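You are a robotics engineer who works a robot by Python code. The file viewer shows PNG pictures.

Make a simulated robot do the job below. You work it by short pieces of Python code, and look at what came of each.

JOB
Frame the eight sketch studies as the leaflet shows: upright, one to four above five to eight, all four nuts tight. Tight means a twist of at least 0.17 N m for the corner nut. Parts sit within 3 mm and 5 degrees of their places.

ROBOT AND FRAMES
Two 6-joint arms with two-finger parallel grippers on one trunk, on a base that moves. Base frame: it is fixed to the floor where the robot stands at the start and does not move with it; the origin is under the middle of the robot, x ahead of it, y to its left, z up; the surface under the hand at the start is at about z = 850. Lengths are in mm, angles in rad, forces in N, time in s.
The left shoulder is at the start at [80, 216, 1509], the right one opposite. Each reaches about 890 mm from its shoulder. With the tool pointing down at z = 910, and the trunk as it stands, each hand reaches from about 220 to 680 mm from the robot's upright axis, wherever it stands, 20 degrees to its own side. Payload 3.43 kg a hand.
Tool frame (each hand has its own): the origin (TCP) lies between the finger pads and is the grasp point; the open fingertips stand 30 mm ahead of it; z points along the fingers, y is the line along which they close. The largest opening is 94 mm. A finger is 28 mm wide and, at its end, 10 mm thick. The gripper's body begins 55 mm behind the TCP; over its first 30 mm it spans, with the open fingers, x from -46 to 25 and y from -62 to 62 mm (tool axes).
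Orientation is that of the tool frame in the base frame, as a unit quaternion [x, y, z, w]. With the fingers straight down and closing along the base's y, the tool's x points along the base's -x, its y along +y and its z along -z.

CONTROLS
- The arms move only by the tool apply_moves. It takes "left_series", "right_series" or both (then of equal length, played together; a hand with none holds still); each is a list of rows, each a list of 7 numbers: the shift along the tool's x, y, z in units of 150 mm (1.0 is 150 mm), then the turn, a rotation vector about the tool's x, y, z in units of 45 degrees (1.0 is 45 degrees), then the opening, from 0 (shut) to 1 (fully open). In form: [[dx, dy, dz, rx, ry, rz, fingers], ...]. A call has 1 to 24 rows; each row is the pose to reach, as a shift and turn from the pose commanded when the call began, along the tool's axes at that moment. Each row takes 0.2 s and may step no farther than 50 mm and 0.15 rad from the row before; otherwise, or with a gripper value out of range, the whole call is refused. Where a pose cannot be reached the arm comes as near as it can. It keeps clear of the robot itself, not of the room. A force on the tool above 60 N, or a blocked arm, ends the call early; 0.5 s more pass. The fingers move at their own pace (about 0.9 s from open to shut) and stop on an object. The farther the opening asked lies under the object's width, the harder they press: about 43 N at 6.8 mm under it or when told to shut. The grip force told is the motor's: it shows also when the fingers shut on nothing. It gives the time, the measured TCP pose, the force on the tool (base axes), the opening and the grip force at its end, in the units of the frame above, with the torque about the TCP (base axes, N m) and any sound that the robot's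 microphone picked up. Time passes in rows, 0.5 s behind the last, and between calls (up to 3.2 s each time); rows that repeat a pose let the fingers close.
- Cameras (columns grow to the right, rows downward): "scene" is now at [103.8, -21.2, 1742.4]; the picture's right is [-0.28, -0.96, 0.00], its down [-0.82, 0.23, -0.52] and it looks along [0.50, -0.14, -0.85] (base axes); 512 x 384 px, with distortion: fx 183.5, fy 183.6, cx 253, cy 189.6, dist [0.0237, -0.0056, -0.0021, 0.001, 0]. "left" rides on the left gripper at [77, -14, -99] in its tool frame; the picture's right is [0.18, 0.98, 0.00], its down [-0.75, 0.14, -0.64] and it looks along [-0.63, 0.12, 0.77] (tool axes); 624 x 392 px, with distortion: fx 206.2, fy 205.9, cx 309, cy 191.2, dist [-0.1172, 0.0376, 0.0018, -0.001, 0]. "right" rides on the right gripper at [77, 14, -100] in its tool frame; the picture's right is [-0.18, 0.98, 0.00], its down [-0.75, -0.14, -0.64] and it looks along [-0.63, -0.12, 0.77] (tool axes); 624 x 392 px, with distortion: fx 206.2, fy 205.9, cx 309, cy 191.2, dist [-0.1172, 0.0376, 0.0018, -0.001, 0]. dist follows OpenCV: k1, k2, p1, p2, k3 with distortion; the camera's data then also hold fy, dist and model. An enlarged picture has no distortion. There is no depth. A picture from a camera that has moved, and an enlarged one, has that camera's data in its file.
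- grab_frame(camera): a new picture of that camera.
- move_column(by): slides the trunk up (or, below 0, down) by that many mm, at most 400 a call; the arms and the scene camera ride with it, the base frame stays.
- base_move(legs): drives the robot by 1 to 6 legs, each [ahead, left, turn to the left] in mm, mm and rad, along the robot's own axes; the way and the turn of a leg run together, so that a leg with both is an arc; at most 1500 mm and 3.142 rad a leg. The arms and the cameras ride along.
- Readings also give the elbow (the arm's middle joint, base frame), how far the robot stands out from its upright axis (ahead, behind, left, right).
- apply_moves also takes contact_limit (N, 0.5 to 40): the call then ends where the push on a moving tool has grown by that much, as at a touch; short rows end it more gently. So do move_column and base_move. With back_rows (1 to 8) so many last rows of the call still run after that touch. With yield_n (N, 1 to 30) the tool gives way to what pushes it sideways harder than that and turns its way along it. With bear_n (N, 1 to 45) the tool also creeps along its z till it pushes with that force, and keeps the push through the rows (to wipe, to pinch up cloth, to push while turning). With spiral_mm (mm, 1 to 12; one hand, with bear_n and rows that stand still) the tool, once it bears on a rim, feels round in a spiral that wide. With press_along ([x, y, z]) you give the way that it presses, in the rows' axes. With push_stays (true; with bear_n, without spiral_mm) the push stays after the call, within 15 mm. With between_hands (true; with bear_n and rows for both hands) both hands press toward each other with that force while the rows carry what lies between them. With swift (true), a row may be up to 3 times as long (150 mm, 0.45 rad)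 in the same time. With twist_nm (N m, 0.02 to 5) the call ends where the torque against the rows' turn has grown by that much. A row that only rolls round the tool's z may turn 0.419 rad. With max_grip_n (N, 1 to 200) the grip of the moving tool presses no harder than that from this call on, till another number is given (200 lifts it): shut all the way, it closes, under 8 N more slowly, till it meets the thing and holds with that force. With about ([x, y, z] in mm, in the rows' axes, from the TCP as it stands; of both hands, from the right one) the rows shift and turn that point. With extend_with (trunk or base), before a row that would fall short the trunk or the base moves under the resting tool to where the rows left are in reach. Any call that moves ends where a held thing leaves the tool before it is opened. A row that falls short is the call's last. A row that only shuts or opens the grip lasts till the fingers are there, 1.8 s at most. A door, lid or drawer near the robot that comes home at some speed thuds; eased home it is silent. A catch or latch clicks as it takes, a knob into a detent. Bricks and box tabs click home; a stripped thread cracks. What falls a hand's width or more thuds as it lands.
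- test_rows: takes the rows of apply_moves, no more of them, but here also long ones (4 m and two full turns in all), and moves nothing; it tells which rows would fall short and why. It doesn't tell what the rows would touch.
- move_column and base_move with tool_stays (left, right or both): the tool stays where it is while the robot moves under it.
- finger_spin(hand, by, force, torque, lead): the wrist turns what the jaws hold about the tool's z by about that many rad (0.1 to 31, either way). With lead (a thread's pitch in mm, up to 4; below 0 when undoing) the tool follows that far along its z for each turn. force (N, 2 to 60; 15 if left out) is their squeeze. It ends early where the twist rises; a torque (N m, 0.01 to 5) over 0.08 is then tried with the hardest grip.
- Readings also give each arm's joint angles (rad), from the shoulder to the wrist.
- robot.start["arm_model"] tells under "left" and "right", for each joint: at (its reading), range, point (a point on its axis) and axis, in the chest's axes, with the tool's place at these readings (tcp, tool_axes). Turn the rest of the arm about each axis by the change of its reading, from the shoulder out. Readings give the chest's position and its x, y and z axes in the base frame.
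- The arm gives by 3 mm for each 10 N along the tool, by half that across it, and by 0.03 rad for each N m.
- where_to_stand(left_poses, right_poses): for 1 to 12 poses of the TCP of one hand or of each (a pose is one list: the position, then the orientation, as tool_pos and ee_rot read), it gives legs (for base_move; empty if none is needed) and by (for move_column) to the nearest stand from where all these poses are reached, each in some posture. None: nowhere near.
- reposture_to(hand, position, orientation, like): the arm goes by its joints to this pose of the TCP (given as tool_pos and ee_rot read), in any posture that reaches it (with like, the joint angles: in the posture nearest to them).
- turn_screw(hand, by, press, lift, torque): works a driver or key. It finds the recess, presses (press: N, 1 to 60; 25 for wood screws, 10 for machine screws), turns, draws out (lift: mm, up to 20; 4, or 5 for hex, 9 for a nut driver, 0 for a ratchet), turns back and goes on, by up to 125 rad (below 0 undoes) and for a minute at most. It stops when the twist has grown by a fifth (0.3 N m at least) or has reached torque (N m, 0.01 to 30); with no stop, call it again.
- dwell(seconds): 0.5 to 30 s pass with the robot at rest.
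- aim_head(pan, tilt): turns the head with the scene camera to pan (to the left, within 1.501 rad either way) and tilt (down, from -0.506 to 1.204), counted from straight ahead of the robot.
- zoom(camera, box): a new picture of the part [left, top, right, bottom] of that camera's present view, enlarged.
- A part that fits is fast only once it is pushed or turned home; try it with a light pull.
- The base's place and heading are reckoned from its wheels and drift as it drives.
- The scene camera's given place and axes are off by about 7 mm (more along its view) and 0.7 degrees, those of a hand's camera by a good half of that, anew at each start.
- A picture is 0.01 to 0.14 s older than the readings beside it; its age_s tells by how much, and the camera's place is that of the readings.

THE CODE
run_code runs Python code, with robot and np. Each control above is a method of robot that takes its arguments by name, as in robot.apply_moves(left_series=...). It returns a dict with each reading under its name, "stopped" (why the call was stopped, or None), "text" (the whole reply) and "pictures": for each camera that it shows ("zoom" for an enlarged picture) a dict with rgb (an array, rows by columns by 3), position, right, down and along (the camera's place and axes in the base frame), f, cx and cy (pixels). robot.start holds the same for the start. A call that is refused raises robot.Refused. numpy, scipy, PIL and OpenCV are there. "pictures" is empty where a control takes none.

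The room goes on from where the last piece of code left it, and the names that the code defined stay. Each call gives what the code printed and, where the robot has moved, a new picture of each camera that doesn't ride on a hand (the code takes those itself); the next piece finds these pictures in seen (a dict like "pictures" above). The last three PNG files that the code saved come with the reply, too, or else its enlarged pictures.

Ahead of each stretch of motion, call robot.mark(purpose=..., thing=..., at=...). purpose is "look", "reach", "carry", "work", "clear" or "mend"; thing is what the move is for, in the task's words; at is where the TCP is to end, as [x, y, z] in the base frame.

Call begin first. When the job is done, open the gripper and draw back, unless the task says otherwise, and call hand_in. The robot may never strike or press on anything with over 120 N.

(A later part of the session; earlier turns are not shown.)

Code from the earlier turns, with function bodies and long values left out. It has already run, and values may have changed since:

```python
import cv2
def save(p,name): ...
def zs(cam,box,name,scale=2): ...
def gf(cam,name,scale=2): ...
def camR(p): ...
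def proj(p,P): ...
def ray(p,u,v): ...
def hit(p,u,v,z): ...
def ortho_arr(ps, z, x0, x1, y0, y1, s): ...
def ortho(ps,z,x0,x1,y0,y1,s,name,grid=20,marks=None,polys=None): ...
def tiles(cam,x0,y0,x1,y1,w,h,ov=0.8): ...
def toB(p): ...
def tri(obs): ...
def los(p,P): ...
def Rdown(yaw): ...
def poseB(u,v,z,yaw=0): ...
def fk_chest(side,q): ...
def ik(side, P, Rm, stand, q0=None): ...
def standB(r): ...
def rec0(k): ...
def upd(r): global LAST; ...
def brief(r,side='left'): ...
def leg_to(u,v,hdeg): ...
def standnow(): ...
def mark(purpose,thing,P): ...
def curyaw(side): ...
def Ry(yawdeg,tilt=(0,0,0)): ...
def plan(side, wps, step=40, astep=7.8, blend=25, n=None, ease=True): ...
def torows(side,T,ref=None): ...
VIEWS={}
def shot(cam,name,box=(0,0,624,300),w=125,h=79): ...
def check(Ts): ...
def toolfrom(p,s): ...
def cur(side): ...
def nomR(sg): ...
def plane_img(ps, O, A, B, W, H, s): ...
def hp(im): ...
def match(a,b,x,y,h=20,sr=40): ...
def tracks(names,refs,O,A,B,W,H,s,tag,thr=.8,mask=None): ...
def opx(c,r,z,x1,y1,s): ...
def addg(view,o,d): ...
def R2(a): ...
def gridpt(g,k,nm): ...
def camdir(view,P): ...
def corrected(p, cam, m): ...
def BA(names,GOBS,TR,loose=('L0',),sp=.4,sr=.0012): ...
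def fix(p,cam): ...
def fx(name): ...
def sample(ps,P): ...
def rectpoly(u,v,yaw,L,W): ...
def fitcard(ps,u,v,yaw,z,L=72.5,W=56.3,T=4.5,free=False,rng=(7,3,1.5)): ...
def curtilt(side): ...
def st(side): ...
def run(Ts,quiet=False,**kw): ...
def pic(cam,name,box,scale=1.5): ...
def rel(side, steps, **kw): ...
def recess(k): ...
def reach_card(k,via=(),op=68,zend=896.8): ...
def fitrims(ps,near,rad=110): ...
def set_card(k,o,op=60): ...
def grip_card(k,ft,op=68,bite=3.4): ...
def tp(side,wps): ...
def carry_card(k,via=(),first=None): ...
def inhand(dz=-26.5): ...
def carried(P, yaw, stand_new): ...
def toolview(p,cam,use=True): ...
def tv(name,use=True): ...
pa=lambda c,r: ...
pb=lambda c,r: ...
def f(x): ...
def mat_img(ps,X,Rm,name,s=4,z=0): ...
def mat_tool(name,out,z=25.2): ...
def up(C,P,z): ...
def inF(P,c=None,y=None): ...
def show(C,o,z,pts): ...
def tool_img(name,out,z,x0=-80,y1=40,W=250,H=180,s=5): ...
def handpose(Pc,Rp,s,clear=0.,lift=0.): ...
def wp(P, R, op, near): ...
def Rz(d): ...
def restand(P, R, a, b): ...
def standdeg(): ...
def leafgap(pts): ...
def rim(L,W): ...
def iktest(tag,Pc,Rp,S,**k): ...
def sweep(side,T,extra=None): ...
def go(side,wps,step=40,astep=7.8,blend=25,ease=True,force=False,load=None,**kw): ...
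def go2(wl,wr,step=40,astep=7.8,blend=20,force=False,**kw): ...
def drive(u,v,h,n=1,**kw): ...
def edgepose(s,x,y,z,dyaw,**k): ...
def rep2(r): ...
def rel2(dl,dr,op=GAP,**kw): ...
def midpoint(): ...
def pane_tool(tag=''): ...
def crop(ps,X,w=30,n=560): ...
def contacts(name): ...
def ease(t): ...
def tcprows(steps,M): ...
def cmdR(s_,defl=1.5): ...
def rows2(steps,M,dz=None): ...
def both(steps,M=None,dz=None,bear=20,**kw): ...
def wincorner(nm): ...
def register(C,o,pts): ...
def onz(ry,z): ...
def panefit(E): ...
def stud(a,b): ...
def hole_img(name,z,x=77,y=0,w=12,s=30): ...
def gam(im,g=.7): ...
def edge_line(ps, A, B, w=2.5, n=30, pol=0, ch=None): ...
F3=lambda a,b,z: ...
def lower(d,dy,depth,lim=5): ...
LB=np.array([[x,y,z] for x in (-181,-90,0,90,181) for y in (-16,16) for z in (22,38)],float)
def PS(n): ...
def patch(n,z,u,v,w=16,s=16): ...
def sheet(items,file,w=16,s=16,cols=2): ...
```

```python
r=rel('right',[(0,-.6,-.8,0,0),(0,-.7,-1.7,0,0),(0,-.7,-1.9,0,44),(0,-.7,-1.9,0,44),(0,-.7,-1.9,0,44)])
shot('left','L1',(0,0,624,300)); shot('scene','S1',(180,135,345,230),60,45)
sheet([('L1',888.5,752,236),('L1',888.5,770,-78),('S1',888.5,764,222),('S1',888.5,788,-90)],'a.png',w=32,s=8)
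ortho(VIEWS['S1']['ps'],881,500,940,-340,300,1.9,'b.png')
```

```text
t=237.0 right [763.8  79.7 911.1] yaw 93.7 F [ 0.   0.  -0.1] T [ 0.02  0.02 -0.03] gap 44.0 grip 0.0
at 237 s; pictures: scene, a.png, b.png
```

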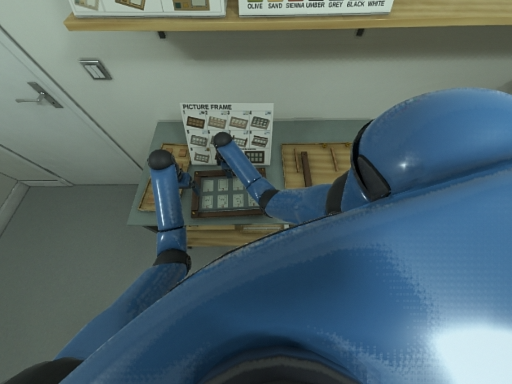

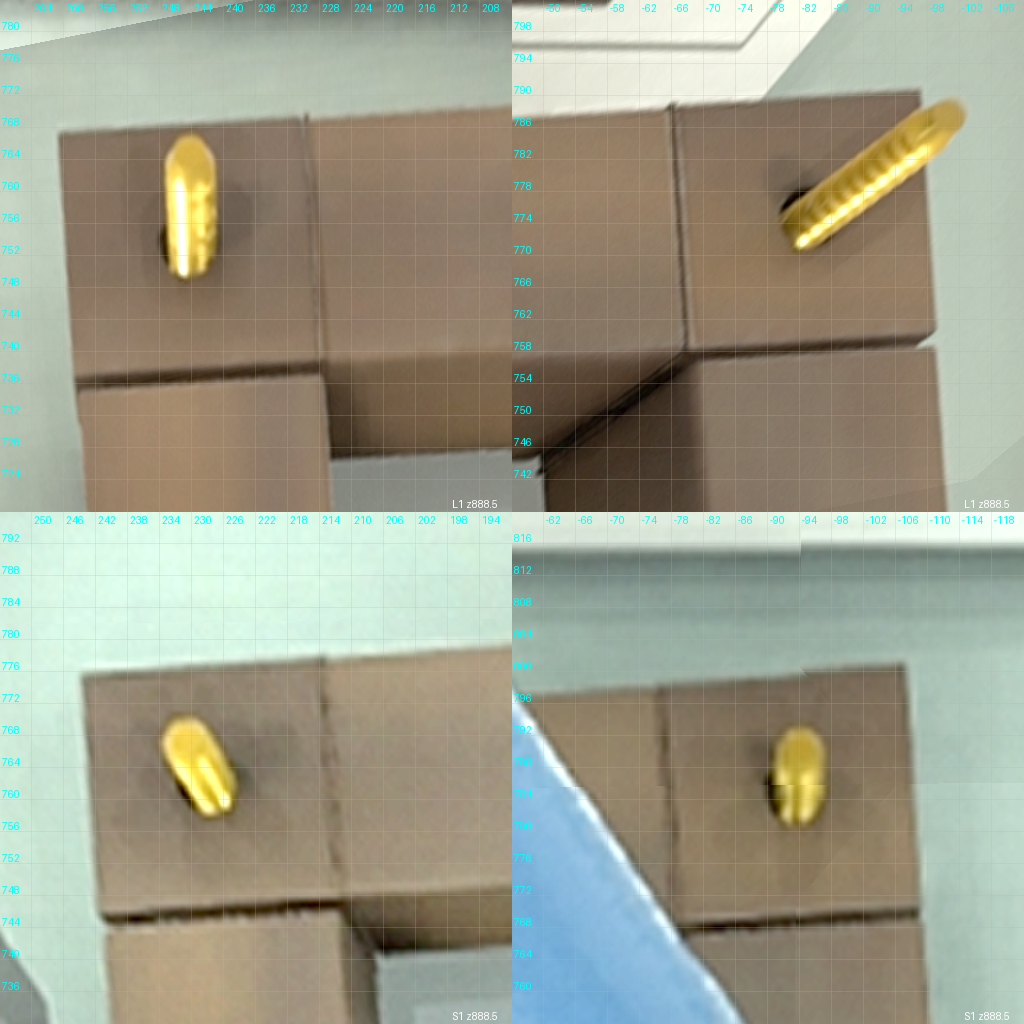

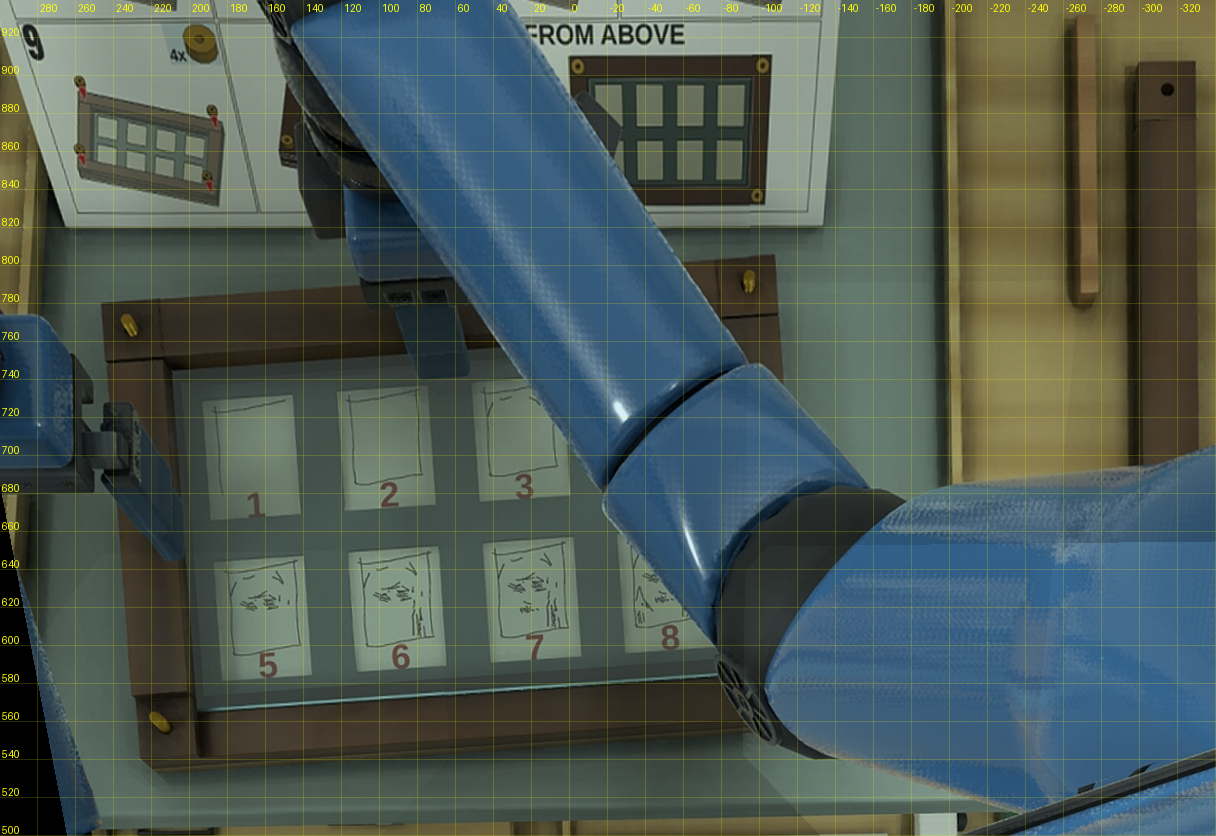

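```python
mark('reach','long bar',(726.3,-314,894.5))
r=go('right',[(762,79,946,93.7,46),(726.3,-314,946,0.6,46),(726.3,-314,894.8,0.6,46)],blend=25)
shot('right','R',(0,0,624,300))
tool_img('R','a.png',23,x0=-80,y1=100,W=200,H=180)
shot('scene','S0',(180,135,345,230),60,45); shot('left','L0',(0,0,624,300))
sheet([('L0',898,546,230),('S0',898,556,218),('L0',881,546,230),('S0',898,580,-108)],'b.png',w=32,s=8)
```

```text
t=240.5 right [ 726.4 -312.8  894.3] yaw 0.9 tilt [-0.1  0.3] F [-0.3 -0.4  0.4] gap 46.1 grip 0.0
at 240 s; pictures: scene, a.png, b.png
```

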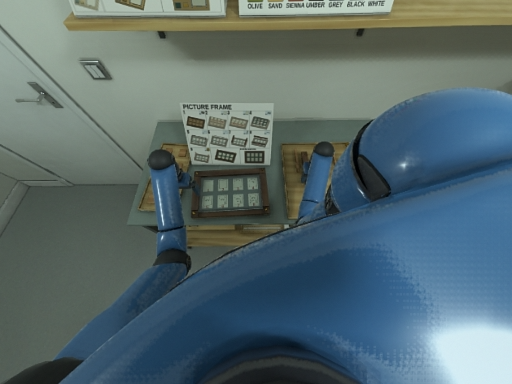

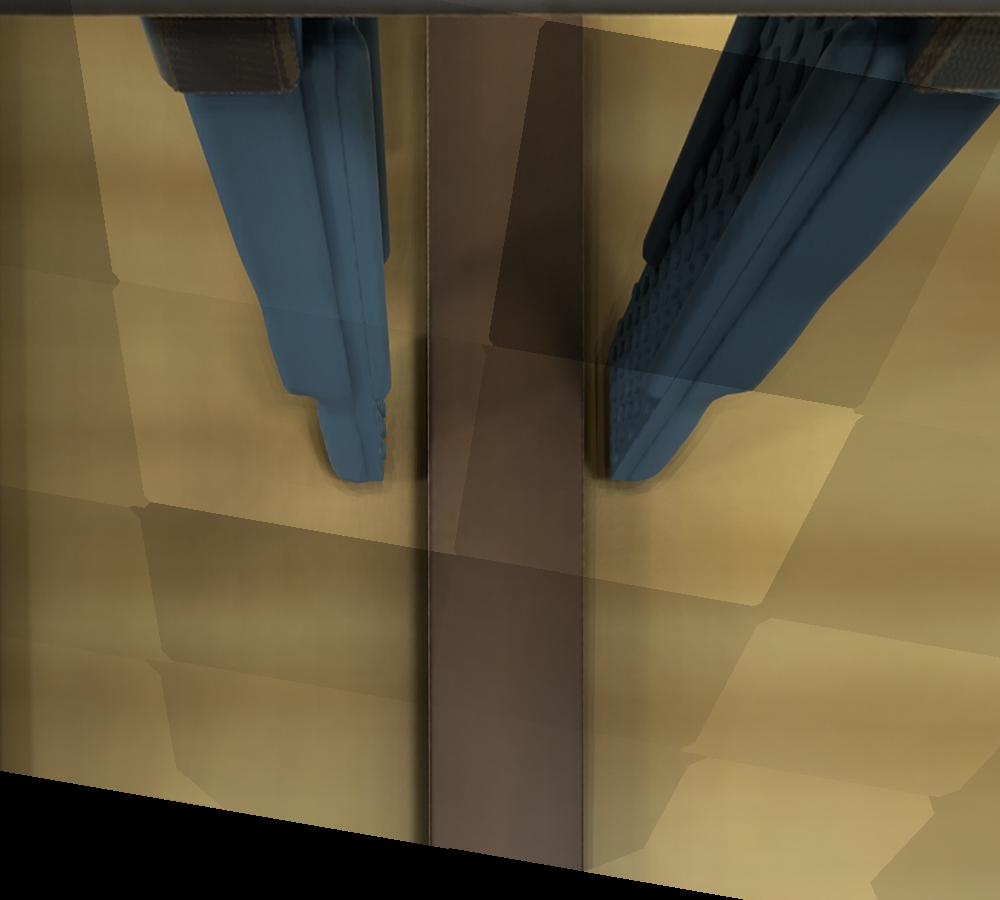

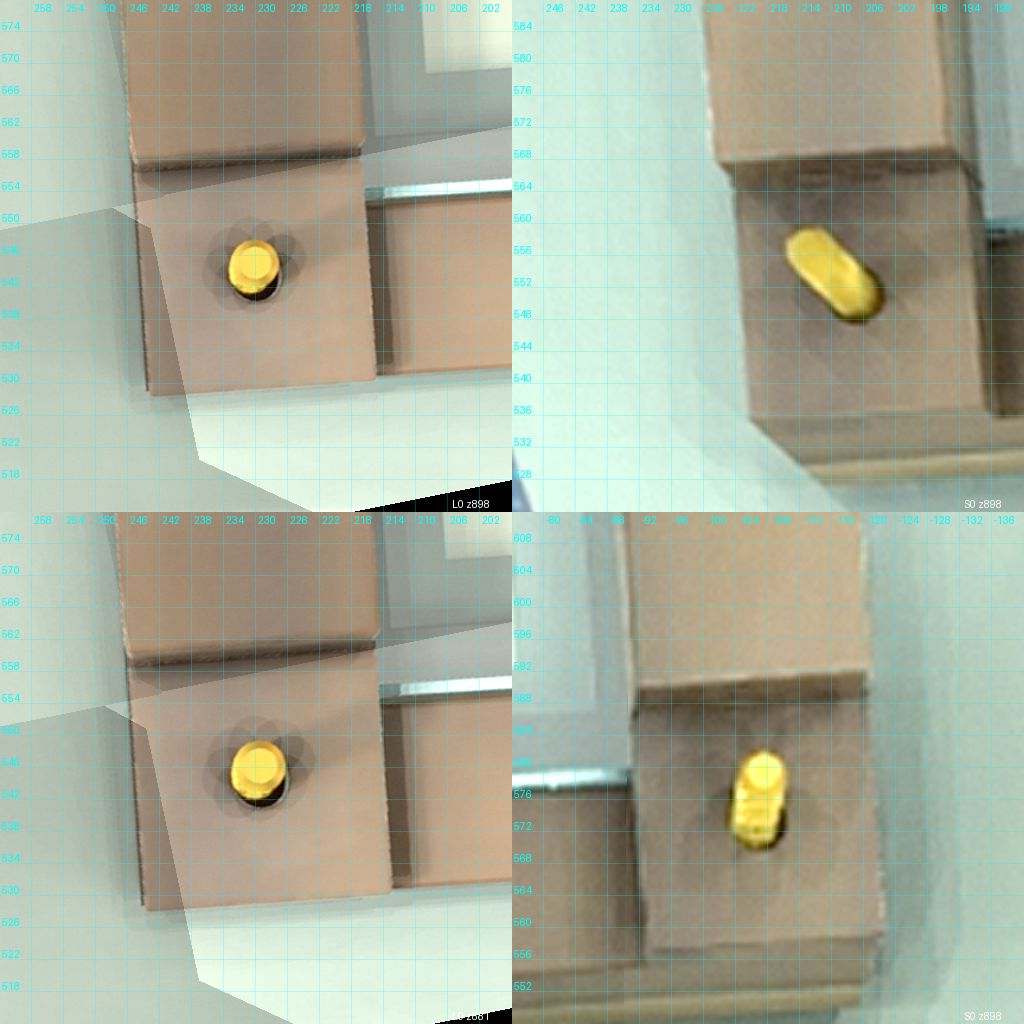

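```python
r=rel('right',[(0,-.8,0,0,38)]+[(0,-.8,0,0,0)]*4)
assert 28<r['right_finger_gap']<32
c=(stud(-1,1)+stud(-1,-1))/2+[0,0.3]; print(c)
P,_=cur('right')
W=[(P[0],P[1],948,0.8,0),(630,-260,950,18,0),(570,-100,950,62,0),(c[0],c[1]-12,950,91,0),(c[0],c[1],947,93.8,0),(c[0],c[1],934,93.8,0)]
T=plan('right',W,40,7.8,25)
print([round(leafgap(k[:3]+LB@Ry(k[3],k[5:8]).T)) for k in T])
assert sweep('right',T,LB)>40
mark('carry','long bar',(c[0],c[1],934))
r=go('right',W,load=LB)
shot('right','R',(0,0,624,300)); shot('left','L1',(0,0,624,300)); shot('scene','S1',(180,135,345,230),60,45)
sheet([('L0',898,546,232),('L1',910.5,546,232),('S0',898,556,214),('S1',910.5,556,214),('S0',898,580,-106),('S1',910.5,580,-106)],'a.png',w=12,s=18)
tool_img('R','b.png',23.5,x0=-80,y1=100,W=200,H=180)
for a,b in (('L0','L1'),('S0','S1')):
    A=cv2.cvtColor(ortho_arr(PS(a),868,570,630,150,210,5),cv2.COLOR_RGB2GRAY).astype(np.float32); B=cv2.cvtColor(ortho_arr(PS(b),868,570,630,150,210,5),cv2.COLOR_RGB2GRAY).astype(np.float32)
    (dx,dy),q=cv2.phaseCorrelate(A,B); print(a,b,'du',-dy/5,'dv',-dx/5,q)
```

```text
t=242.2 right [ 727.2 -313.2  894.8] yaw 0.8 F [-0.5  1.5  1. ] T [0.   0.22 0.01] gap 30.1 grip 43.3  
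[555.43  66.18]
[167, 152, 114, 88, 76, 77, 96, 116, 139, 163, 184, 205, 227, 238, 224]
Traceback (most recent call last):
  File "code114", line 10, in <module>
    r=go('right',W,load=LB)
  File "code69", line 11, in go
    if (t!='every row is in reach' or g<20) and not force: raise RuntimeError(t+' leaflet gap %.0f'%g)
                                                           ^^^^^^^^^^^^^^^^^^^^^^^^^^^^^^^^^^^^^^^^^^^
RuntimeError: right hand would fall short: row 6, 7 (row 6: the arm would meet the robot's body; short by 13.0 mm and 0.052 rad; another posture of the arm reaches the last pose; with extend_with the robot looks for a place from which the rows are in reach) leaflet gap 76
at 242 s; pictures: scene
```

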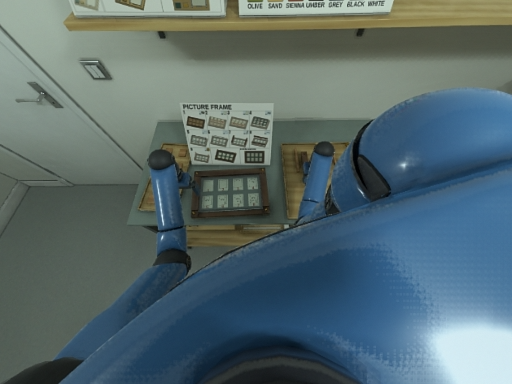

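```python
W=[(P[0],P[1],946,0.8,0),(650,-265,948,16,0),(640,-100,948,58,0),(c[0]+10,c[1]-14,948,90,0),(c[0],c[1],945,93.8,0),(c[0],c[1],934,93.8,0)]
T=plan('right',W,40,7.8,25)
print([round(leafgap(k[:3]+LB@Ry(k[3],k[5:8]).T)) for k in T])
assert sweep('right',T,LB)>40
mark('carry','long bar',(c[0],c[1],934))
r=go('right',W,load=LB)
shot('right','R',(0,0,624,300)); shot('left','L1',(0,0,624,300)); shot('scene','S1',(180,135,345,230),60,45)
sheet([('L0',898,546,232),('L1',910.5,546,232),('S0',898,556,214),('S1',910.5,556,214),('S0',898,580,-106),('S1',910.5,580,-106)],'a.png',w=12,s=18)
tool_img('R','b.png',23.5,x0=-80,y1=100,W=200,H=180)
def drift(a,b):
    A=cv2.cvtColor(ortho_arr(PS(a),868,570,630,150,210,5),cv2.COLOR_RGB2GRAY).astype(np.float32); B=cv2.cvtColor(ortho_arr(PS(b),868,570,630,150,210,5),cv2.COLOR_RGB2GRAY).astype(np.float32)
    (dx,dy),q=cv2.phaseCorrelate(A,B); print(a,b,'du',-dy/5,'dv',-dx/5,q)
drift('L0','L1'); drift('S0','S1')
```

```text
[167, 150, 110, 74, 53, 49, 61, 74, 90, 114, 145, 176, 208, 233, 224]
t=245.7 right [555.6  63.4 934. ] yaw 93.8 tilt [-0.2 -0.3] F [-0.4  0.3 -0.7] gap 29.7 grip 43.1 
L0 L1 du 0.06071174379102331 dv -0.1501040978886749 1.004752599419488
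S0 S1 du 0.10259205273423504 dv -0.14774376793877195 0.6036683911641438
at 246 s; pictures: scene, a.png, b.png
```

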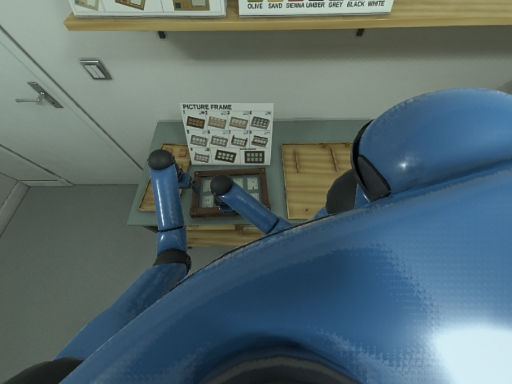

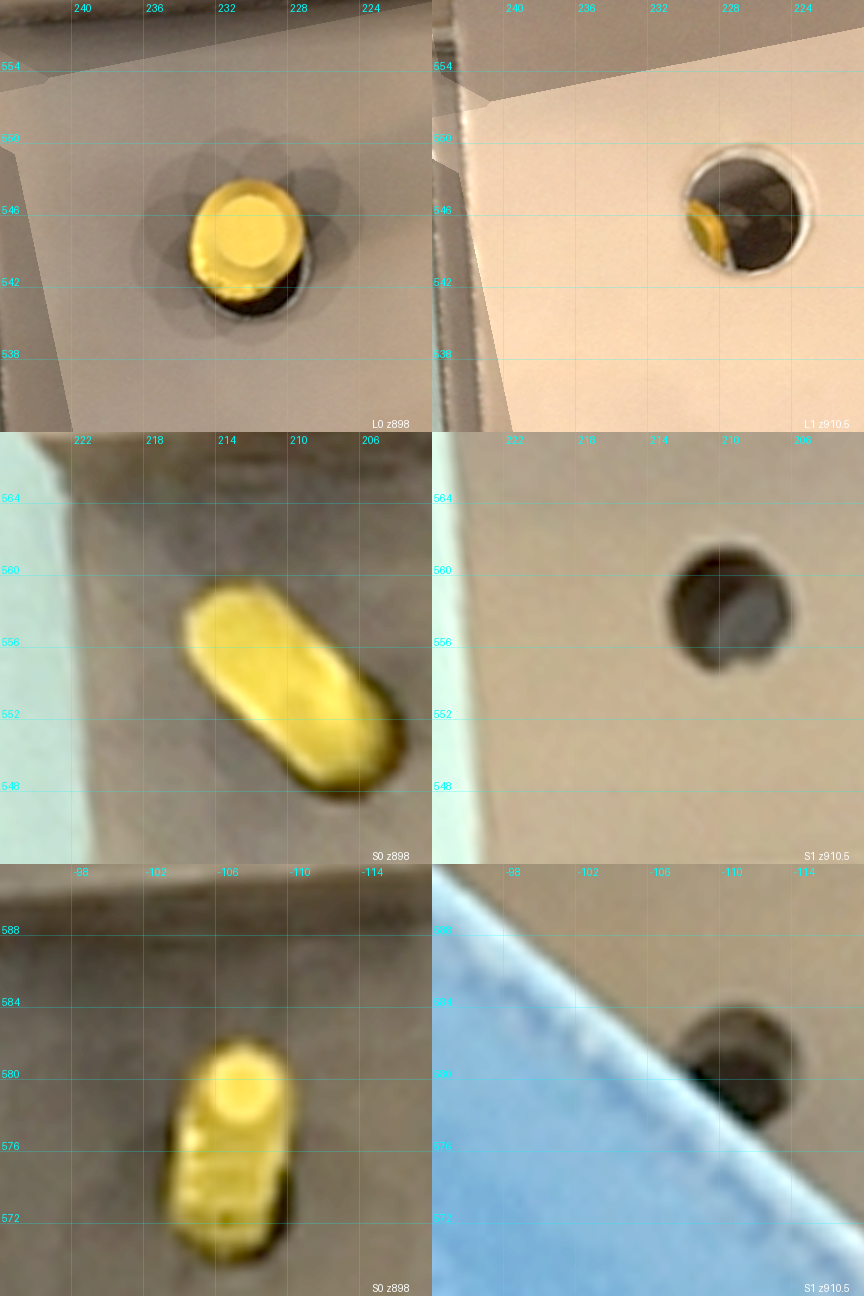

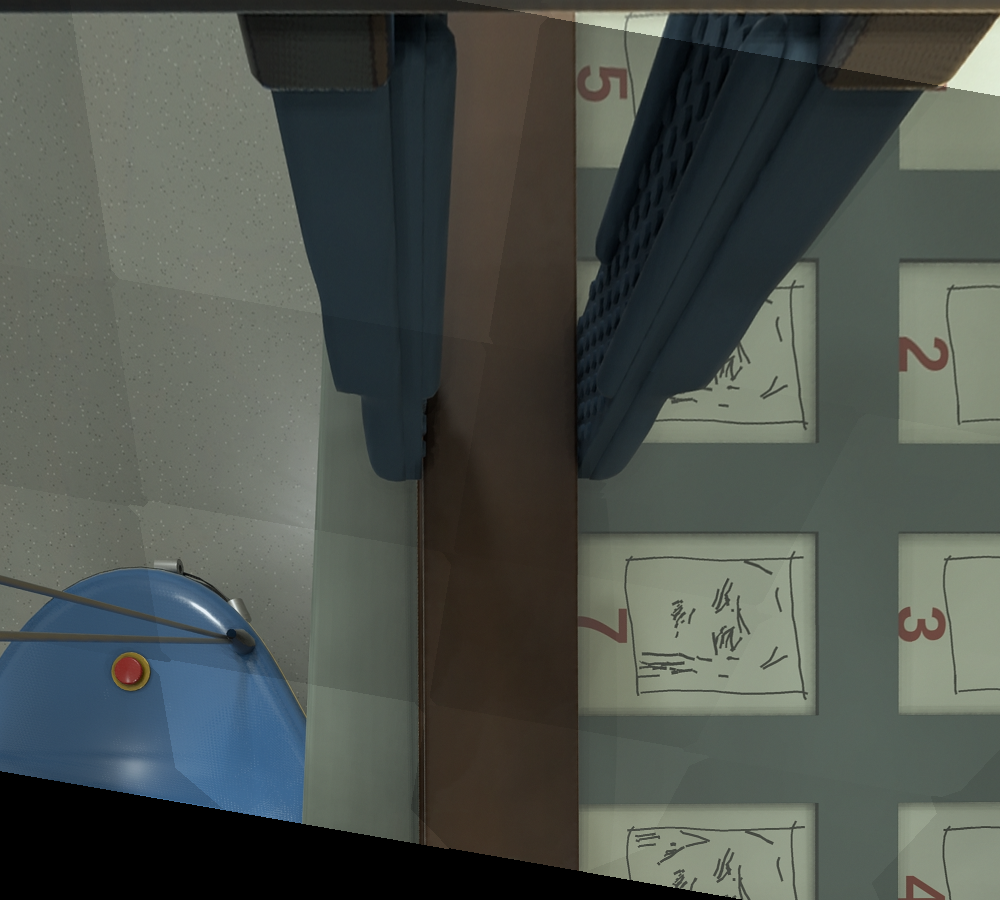

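```python
mark('carry','long bar',(554.2,66.5,910.5))
r=lower((-1.4,3.2),0.04,23.3,lim=6)
shot('left','L1',(0,0,624,300)); shot('scene','S1',(180,135,345,230),60,45)
sheet([('L1',888.5,550,226),('L1',888.5,550,226),('S1',888.5,564,208),('S1',888.5,584,-102)],'a.png',w=32,s=8)
```

```text
t=247.8 right [554.5  68.1 917.9] yaw 93.7 F [ 0.3 -0.8 -1.4] T [-0.03  0.    0.02] gap 29.7 grip 43.1 stopped in row 8 (right hand): the force on the tool changed by as much as was asked; the commanded pose now lies on the row's line, as far along as the tool got ["stopped in row 8 (right hand): the force on the tool changed by as much as was asked; the commanded pose now lies on the row's line, as far along as the tool got"]
at 248 s; pictures: scene, a.png
```

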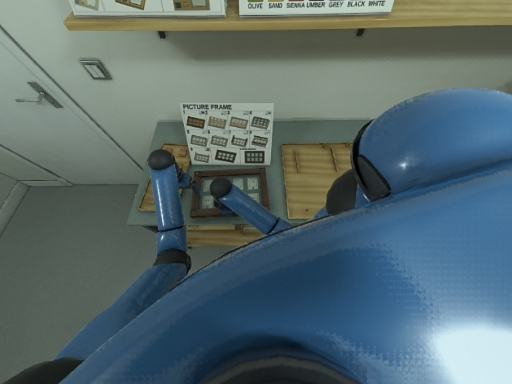

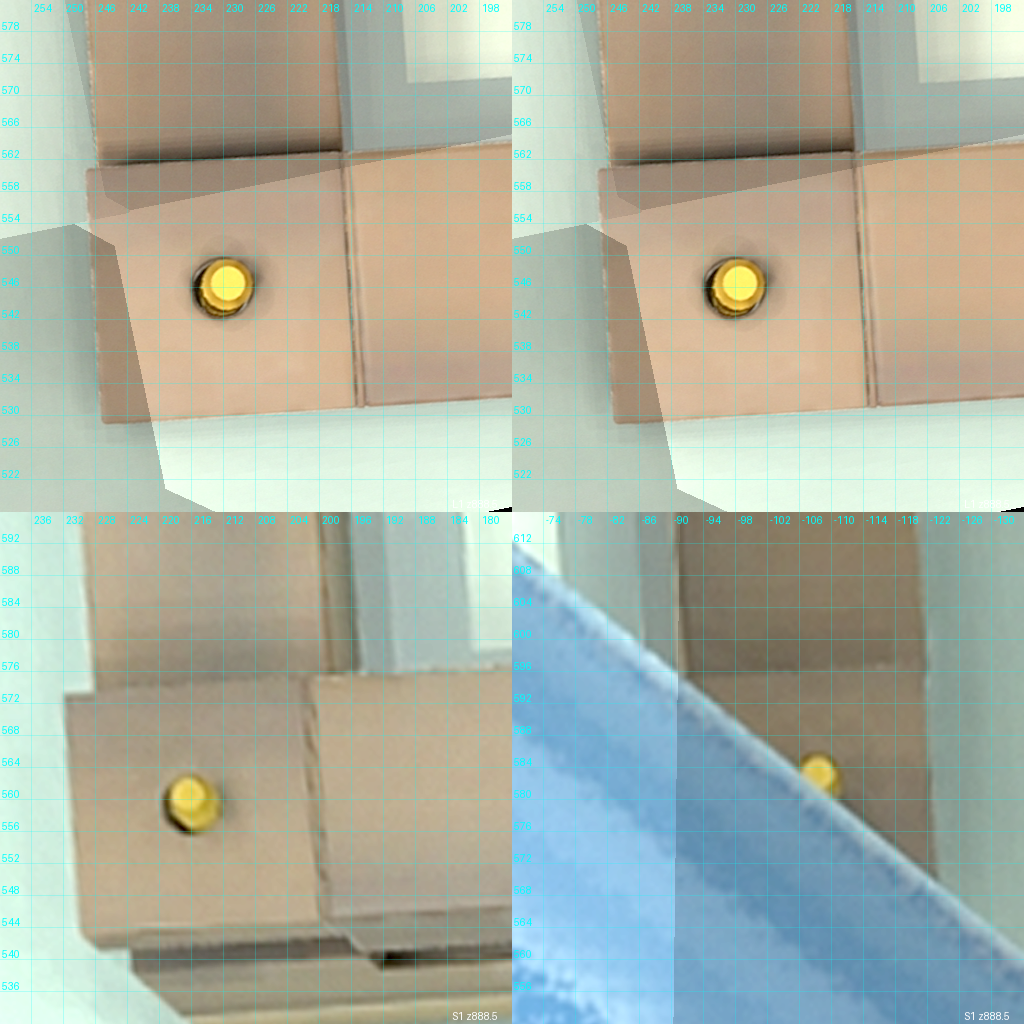

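```python
r=rel('right',[(-.1,-1.0,.2,0,0),(-.1,-1.1,0,0,0)]+[(-.1,-1.1,-z,0,0) for z in (1,2.5,4.5,6,7,7.6)],contact_limit=6)
shot('left','L1',(0,0,624,300)); shot('scene','S1',(180,135,345,230),60,45)
sheet([('L1',888.5,550,226),('L1',888.5,550,226),('S1',888.5,564,208),('S1',888.5,584,-102)],'a.png',w=32,s=8)
```

```text
t=249.7 right [554.6  67.8 917.1] yaw 93.8 F [-0.  -0.2 -1.3] T [-0.05 -0.   -0.07] gap 29.7 grip 42.6 stopped in row 7 (right hand): the force on the tool changed by as much as was asked; the commanded pose now lies on the row's line, as far along as the tool got ["stopped in row 7 (right hand): the force on the tool changed by as much as was asked; the commanded pose now lies on the row's line, as far along as the tool got"]
at 250 s; pictures: scene, a.png
```

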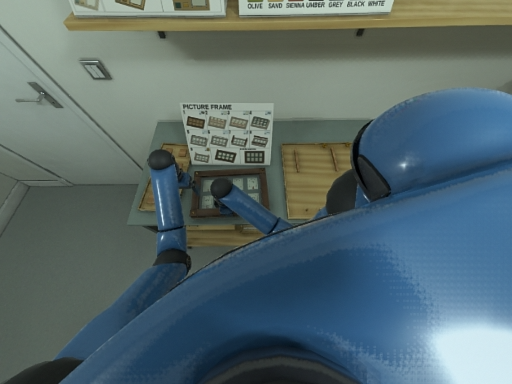

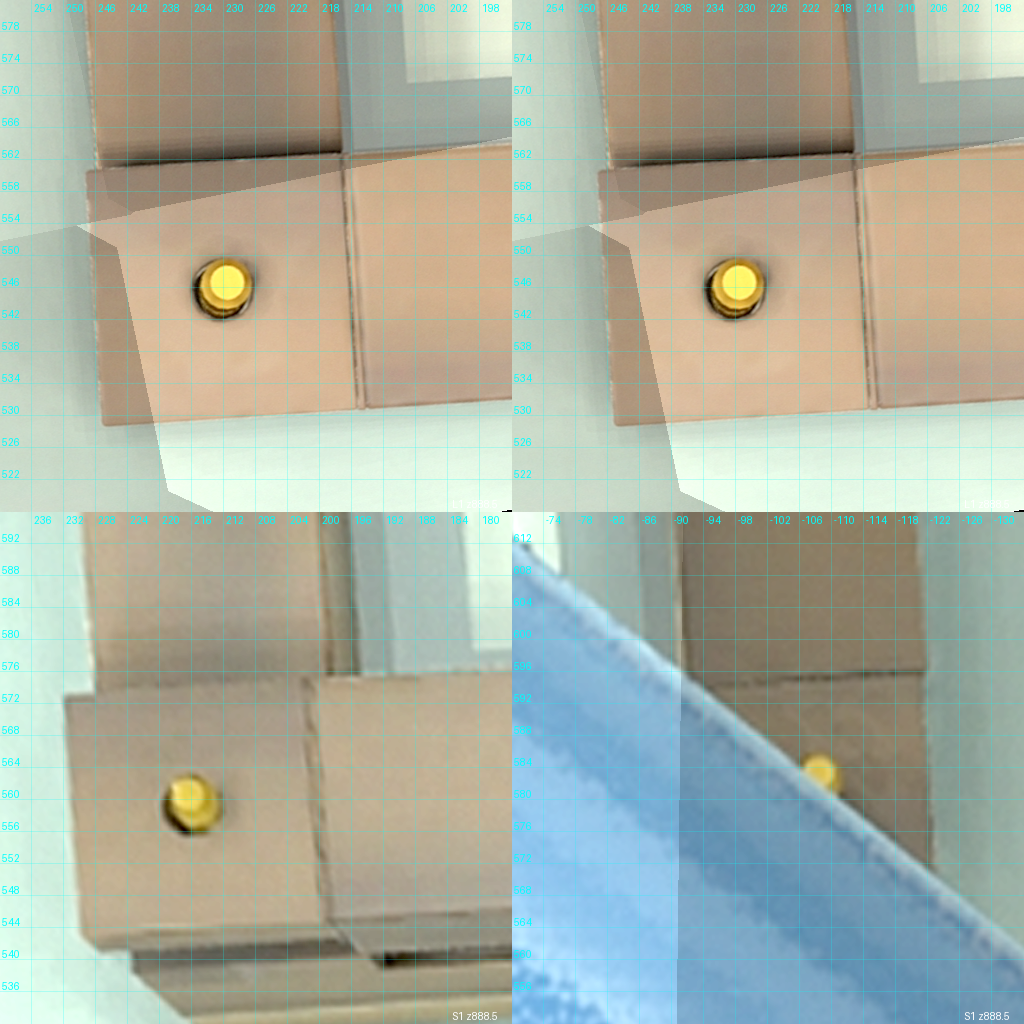

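```python
r=rel('right',[(0,-.6,.1,0,0),(0,-1.1,.1,0,0),(0,-1.1,.1,0,0)])
shot('left','L1',(0,0,624,300)); shot('scene','S1',(180,135,345,230),60,45)
sheet([('L1',888.5,550,226),('L1',888.5,550,226),('S1',888.5,564,208),('S1',888.5,584,-102)],'a.png',w=32,s=8)
```

```text
t=250.3 right [553.5  66.6 916.9] yaw 93.7 F [ 2.6  1.2 -0.1] T [ 0.01 -0.04 -0.02] gap 29.7 grip 42.5
at 250 s; pictures: scene, a.png
```

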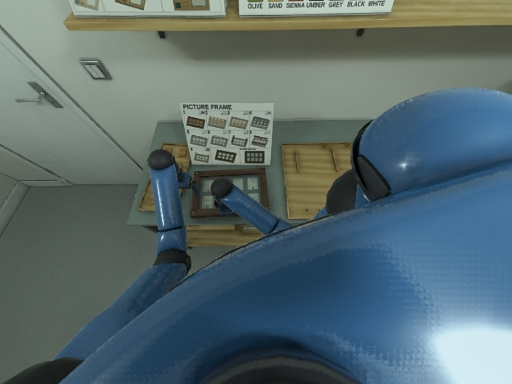

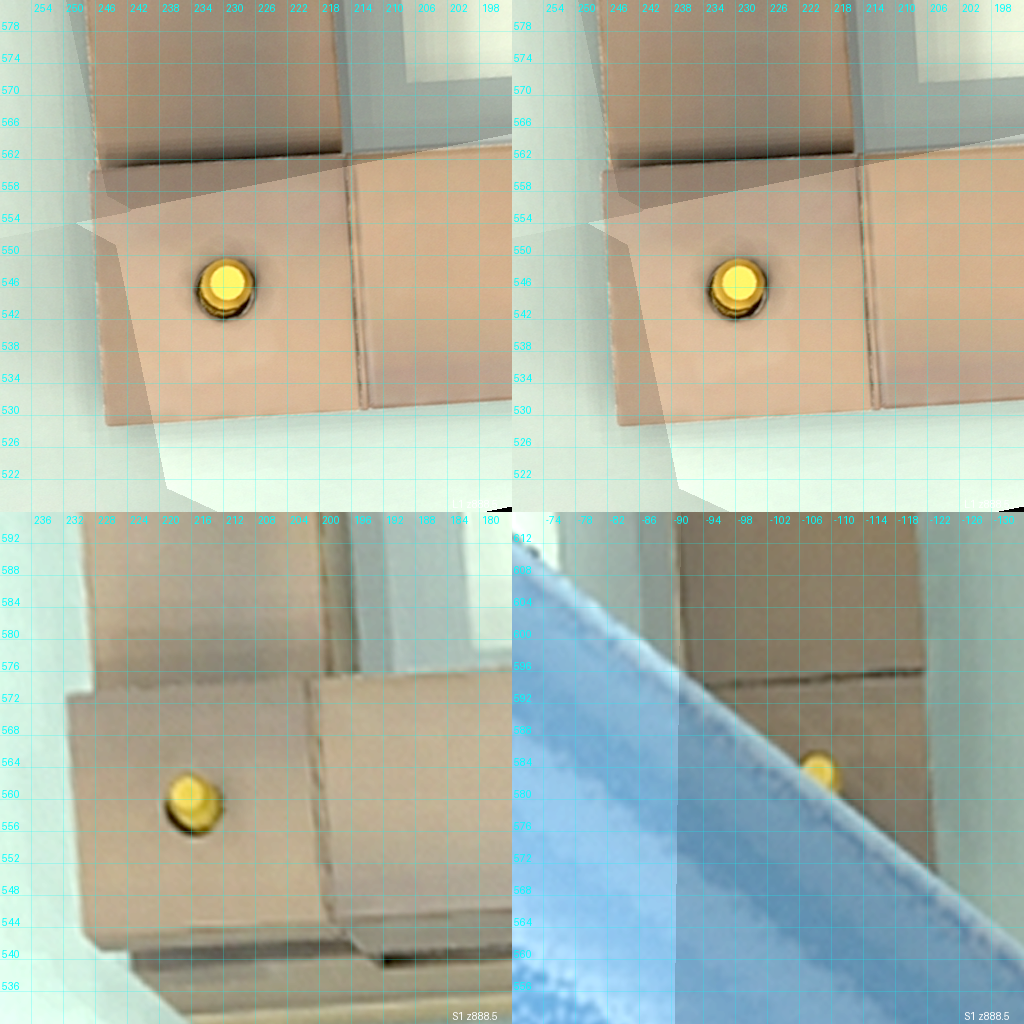

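```python
r=rel('right',[(.2,-.6,0,0,0),(.2,-.7,0,0,0)]+[(.2,-.7,-z,0,0) for z in (1,2.5,4.2,5.5,6.3,7)],contact_limit=8)
shot('left','L1',(0,0,624,300)); shot('scene','S1',(180,135,345,230),60,45)
sheet([('L1',888.5,550,226),('L1',888.5,550,226),('S1',888.5,564,208),('S1',888.5,584,-102)],'a.png',w=32,s=8)
```

```text
t=252.1 right [554.2  66.3 912.8] yaw 93.7 F [0.9 4.5 4. ] T [-0.28 -0.07  0.01] gap 29.9 grip 43.3
at 252 s; pictures: scene, a.png
```

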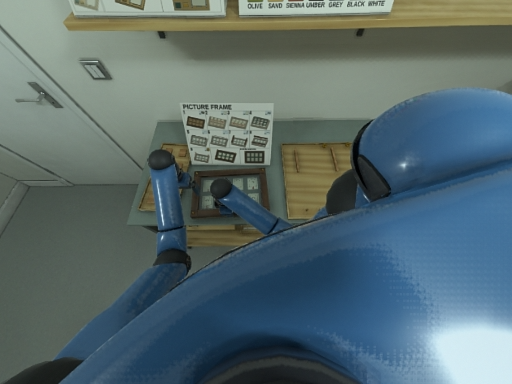

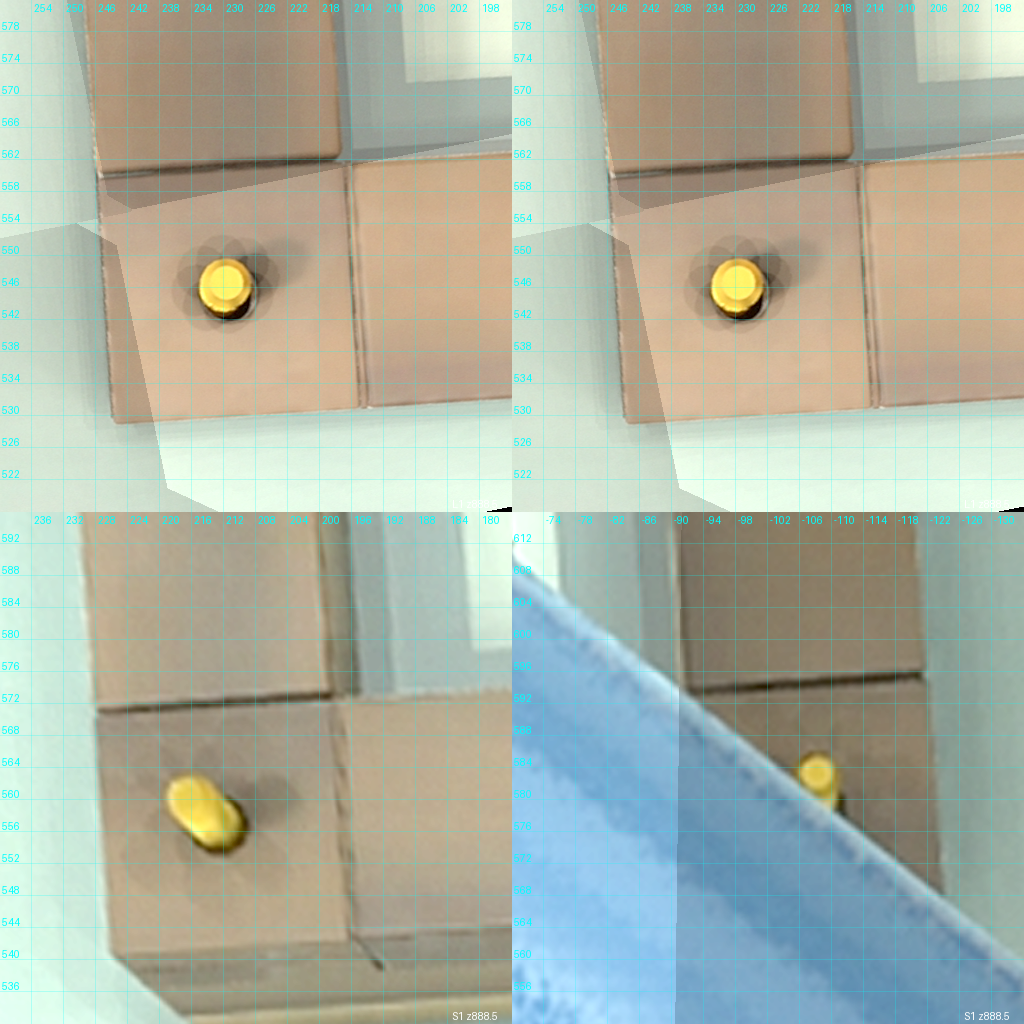

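```python
mark('clear','long bar',(554.2,66.5,913))
r=rel('right',[(0,.4,.3,0,44)]*3)
shot('scene','S',(270,130,400,230),60,45)
ortho(PS('S'),869,500,1000,-700,-200,2.0,'a.png')
shot('left','L1',(0,0,624,300)); shot('scene','S1',(180,135,345,230),60,45)
sheet([('L1',888.5,550,226),('L1',888.5,752,236),('S1',888.5,564,208),('S1',888.5,584,-102)],'b.png',w=32,s=8)
print(r['text'])
print(robot.start['arm_model']['right'])
```

```text
t=253.7 right [552.9  67.7 911.4] yaw 93.7 F [ 0.  -0.1 -0.2] T [-0.01  0.02  0.  ] gap 43.9 grip 0.1  
time: 253.7
left_tool_pos: [656.4, 75.8, 990.3]
left_ee_rot: [0.134, 0.991, 0.001, 0.0]
left_wrist_force: [-0.5, -0.4, 0.4]
left_mean force: [-0.27, 0.02, -0.14]
left_ft_torque: [-0.01, 0.02, 0.05]
left_finger_gap: 93.9
left_grip_force: 0.1
left_joint angles: [-0.365, 0.389, 0.0, 1.576, -0.002, -1.963, -0.192]
left_elbow: [348.1, 98.3, 1107.8]
right_tool_pos: [551.8, -85.1, 910.0]
right_ee_rot: [-0.63, 0.776, -0.001, 0.0]
right_wrist_force: [0.0, -0.1, -0.2]
right_mean force: [-0.04, 0.01, 0.01]
right_ft_torque: [0.0, 0.02, 0.0]
right_finger_gap: 43.9
right_grip_force: 0.1
right_joint angles: [-0.424, -0.063, 0.0, 1.908, -0.003, -1.845, -0.651]
right_elbow: [314.1, -296.4, 1067.5]
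right joints allow a turn about the tool's z of: [3.665, -2.269]
trunk travel left (down, up): [-761.0, 79.0]
robot x, y, heading: [165.3, -116.7, 0.287]
stands out: [578.0, 411.0, 379.0, 355.0]
chest position: [164.6, -118.5, 1428.8]
chest axes: [[0.9588, 0.2842, -0.0002], [-0.2842, 0.9588, 0.0], [0.0002, 0.0001, 1.0]]
head pan, tilt: [-0.55, 1.1]
{'at': [0.54734, 0.24539, 0.0, 1.56364, 0.0, -1.80886, -0.54734], 'range': [[-1.8675, 1.8675], [-1.15192, 2.16421], [0.0, 0.0], [0.03491, 2.56563], [-2.86234, 2.86234], [-2.00713, 2.00713], [-3.00197, 3.00197]], 'point': [[79.6, -215.5, 102.1], [79.7, -215.5, 0.2], [102.2, -229.2, -105.2], [185.6, -280.0, -342.3], [277.4, -336.0, -354.3], [456.5, -445.2, -303.3], [456.6, -445.2, -373.3]], 'axis': [[0.0002, -0.0001, -1.0], [-0.5204, -0.8539, 0.0], [0.0, 0.0, 0.0], [-0.5204, -0.8539, 0.0], [0.8298, -0.5057, 0.2362], [-0.5204, -0.8539, 0.0], [0.0003, -0.0002, -1.0]], 'slides': [False, False, False, False, False, False, False], 'tcp': [456.6, -445.2, -508.3], 'tool_axes': [[-1.0, 0.0, -0.0003], [0.0, 1.0, -0.0002], [0.0003, -0.0002, -1.0]]}
at 254 s; pictures: scene, a.png, b.png
```

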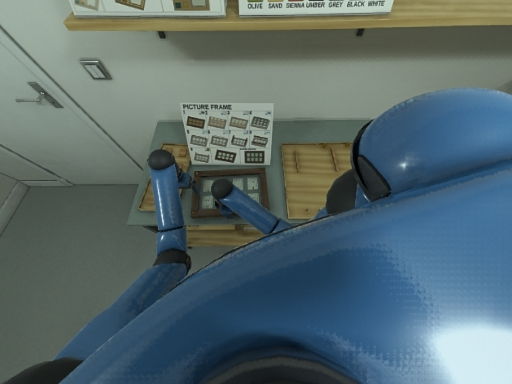

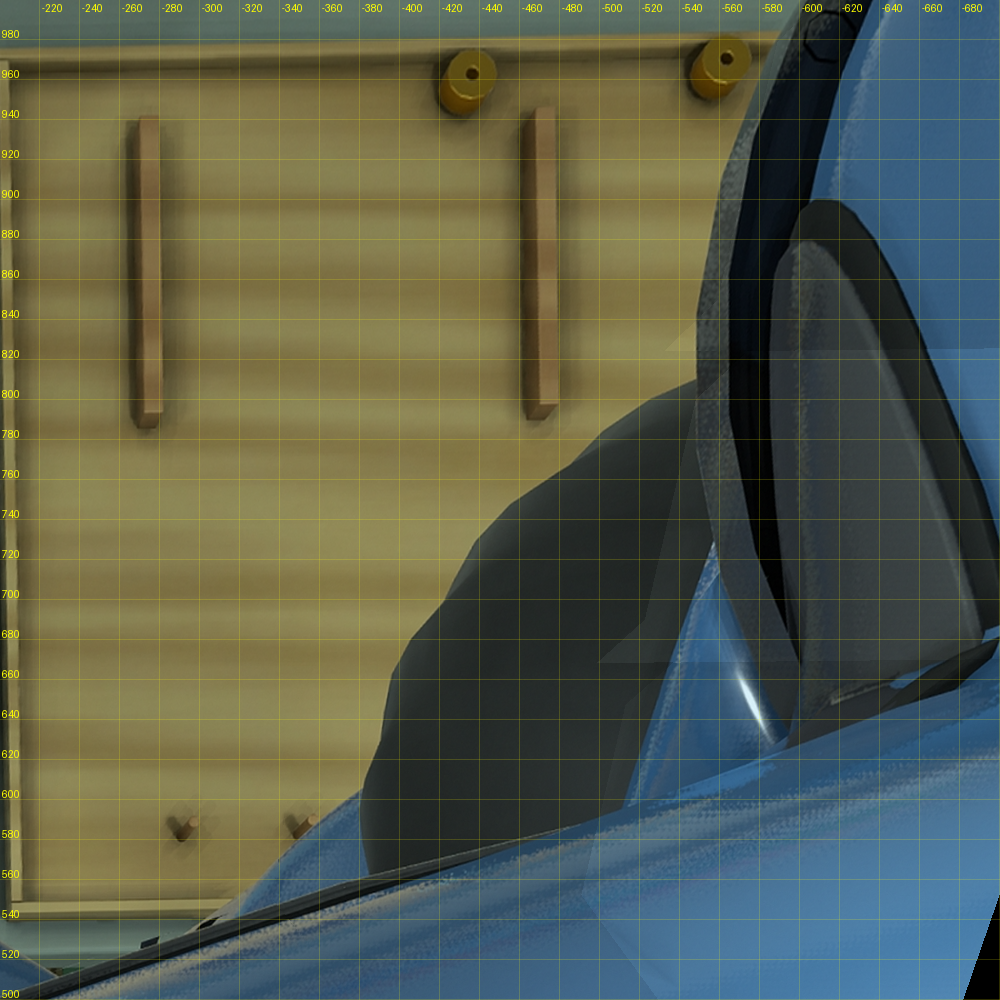

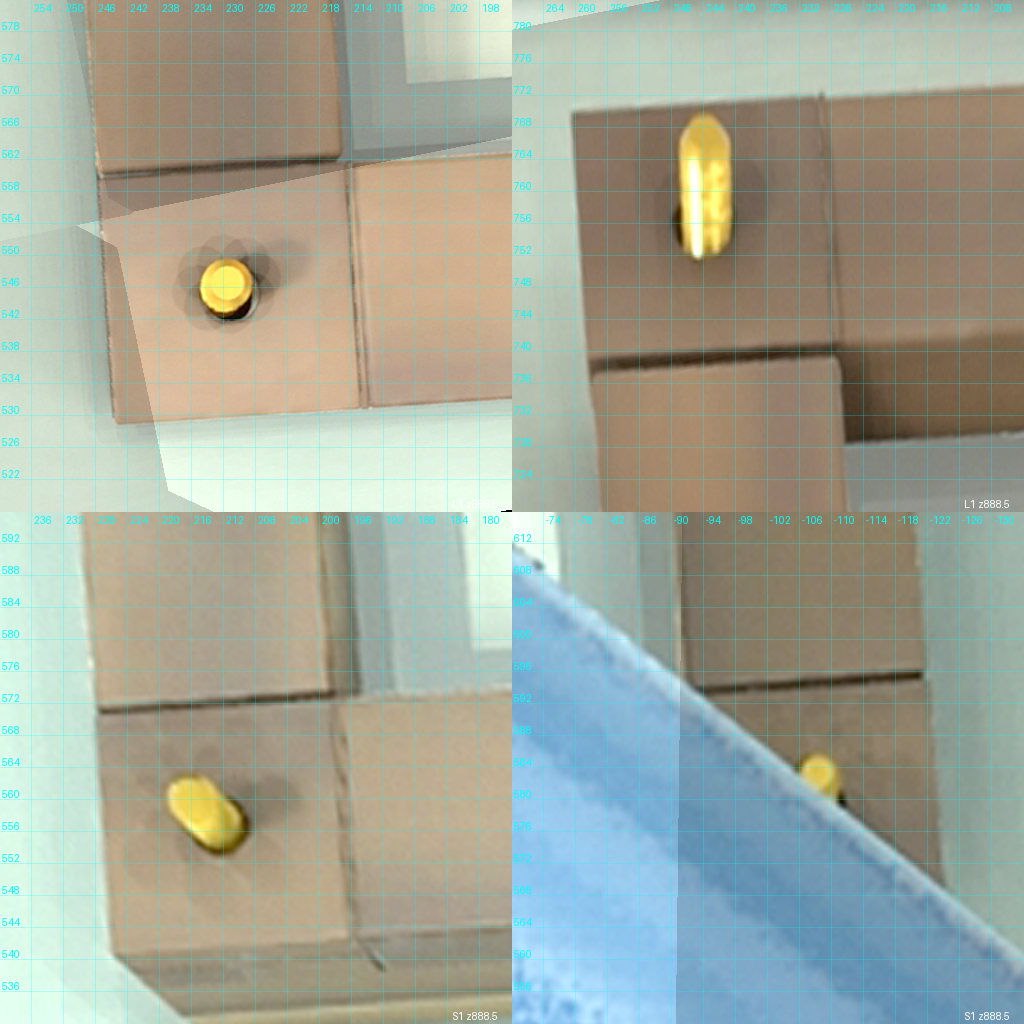

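```python
E=standnow(); print(standdeg(),E)
for z in (915,930,945):
    q,e,el=ik('right',(755,243,z),Ry(90),E); print(z,q.round(2),round(e,2),el.round())
P,_=cur('right')
wr=[(P[0],P[1],946,93.7,44),(665,-90,946,60,44),(672,-340,946,20,44),(561,-548,942,0,44),(561,-548,915,0,44)]
wl=[(430,500,968,38,94)]
mark('reach','nut',(561,-548,915))
r=go2(wl,wr,blend=40)
shot('right','R',(0,0,624,300))
ortho(fx('R'),869,480,640,-640,-460,5,'a.png',grid=10)
gf('right','r.png')
```

```text
(np.float64(190.59371535745439), np.float64(-67.94862519758328), np.float64(32.04388872025463)) (np.float64(190.59371535745439), np.float64(-67.94862519758328), np.float64(0.5592713633111154), 1428.8)
915 [-0.31  0.78  0.    0.66  0.   -1.44 -0.7 ] 0.0 [ 554.    7. 1198.]
930 [-0.31  0.76  0.    0.74  0.   -1.51 -0.7 ] 0.0 [ 552.    3. 1193.]
945 [-0.31  0.75  0.    0.81  0.   -1.56 -0.7 ] 0.0 [ 550.    1. 1189.]
t=258.2 left [430.  500.6 965.9] yaw 38.2 tilt [ 0.1 -0.1] F [-0.2  0.1  0.3] gap 93.9 grip 0.1 
t=258.2 right [ 563.9 -549.   912.2] yaw 0.1 tilt [-0. -0.] F [0.7 0.1 0.8] gap 43.9 grip 0.1
at 258 s; pictures: scene, a.png, r.png
```

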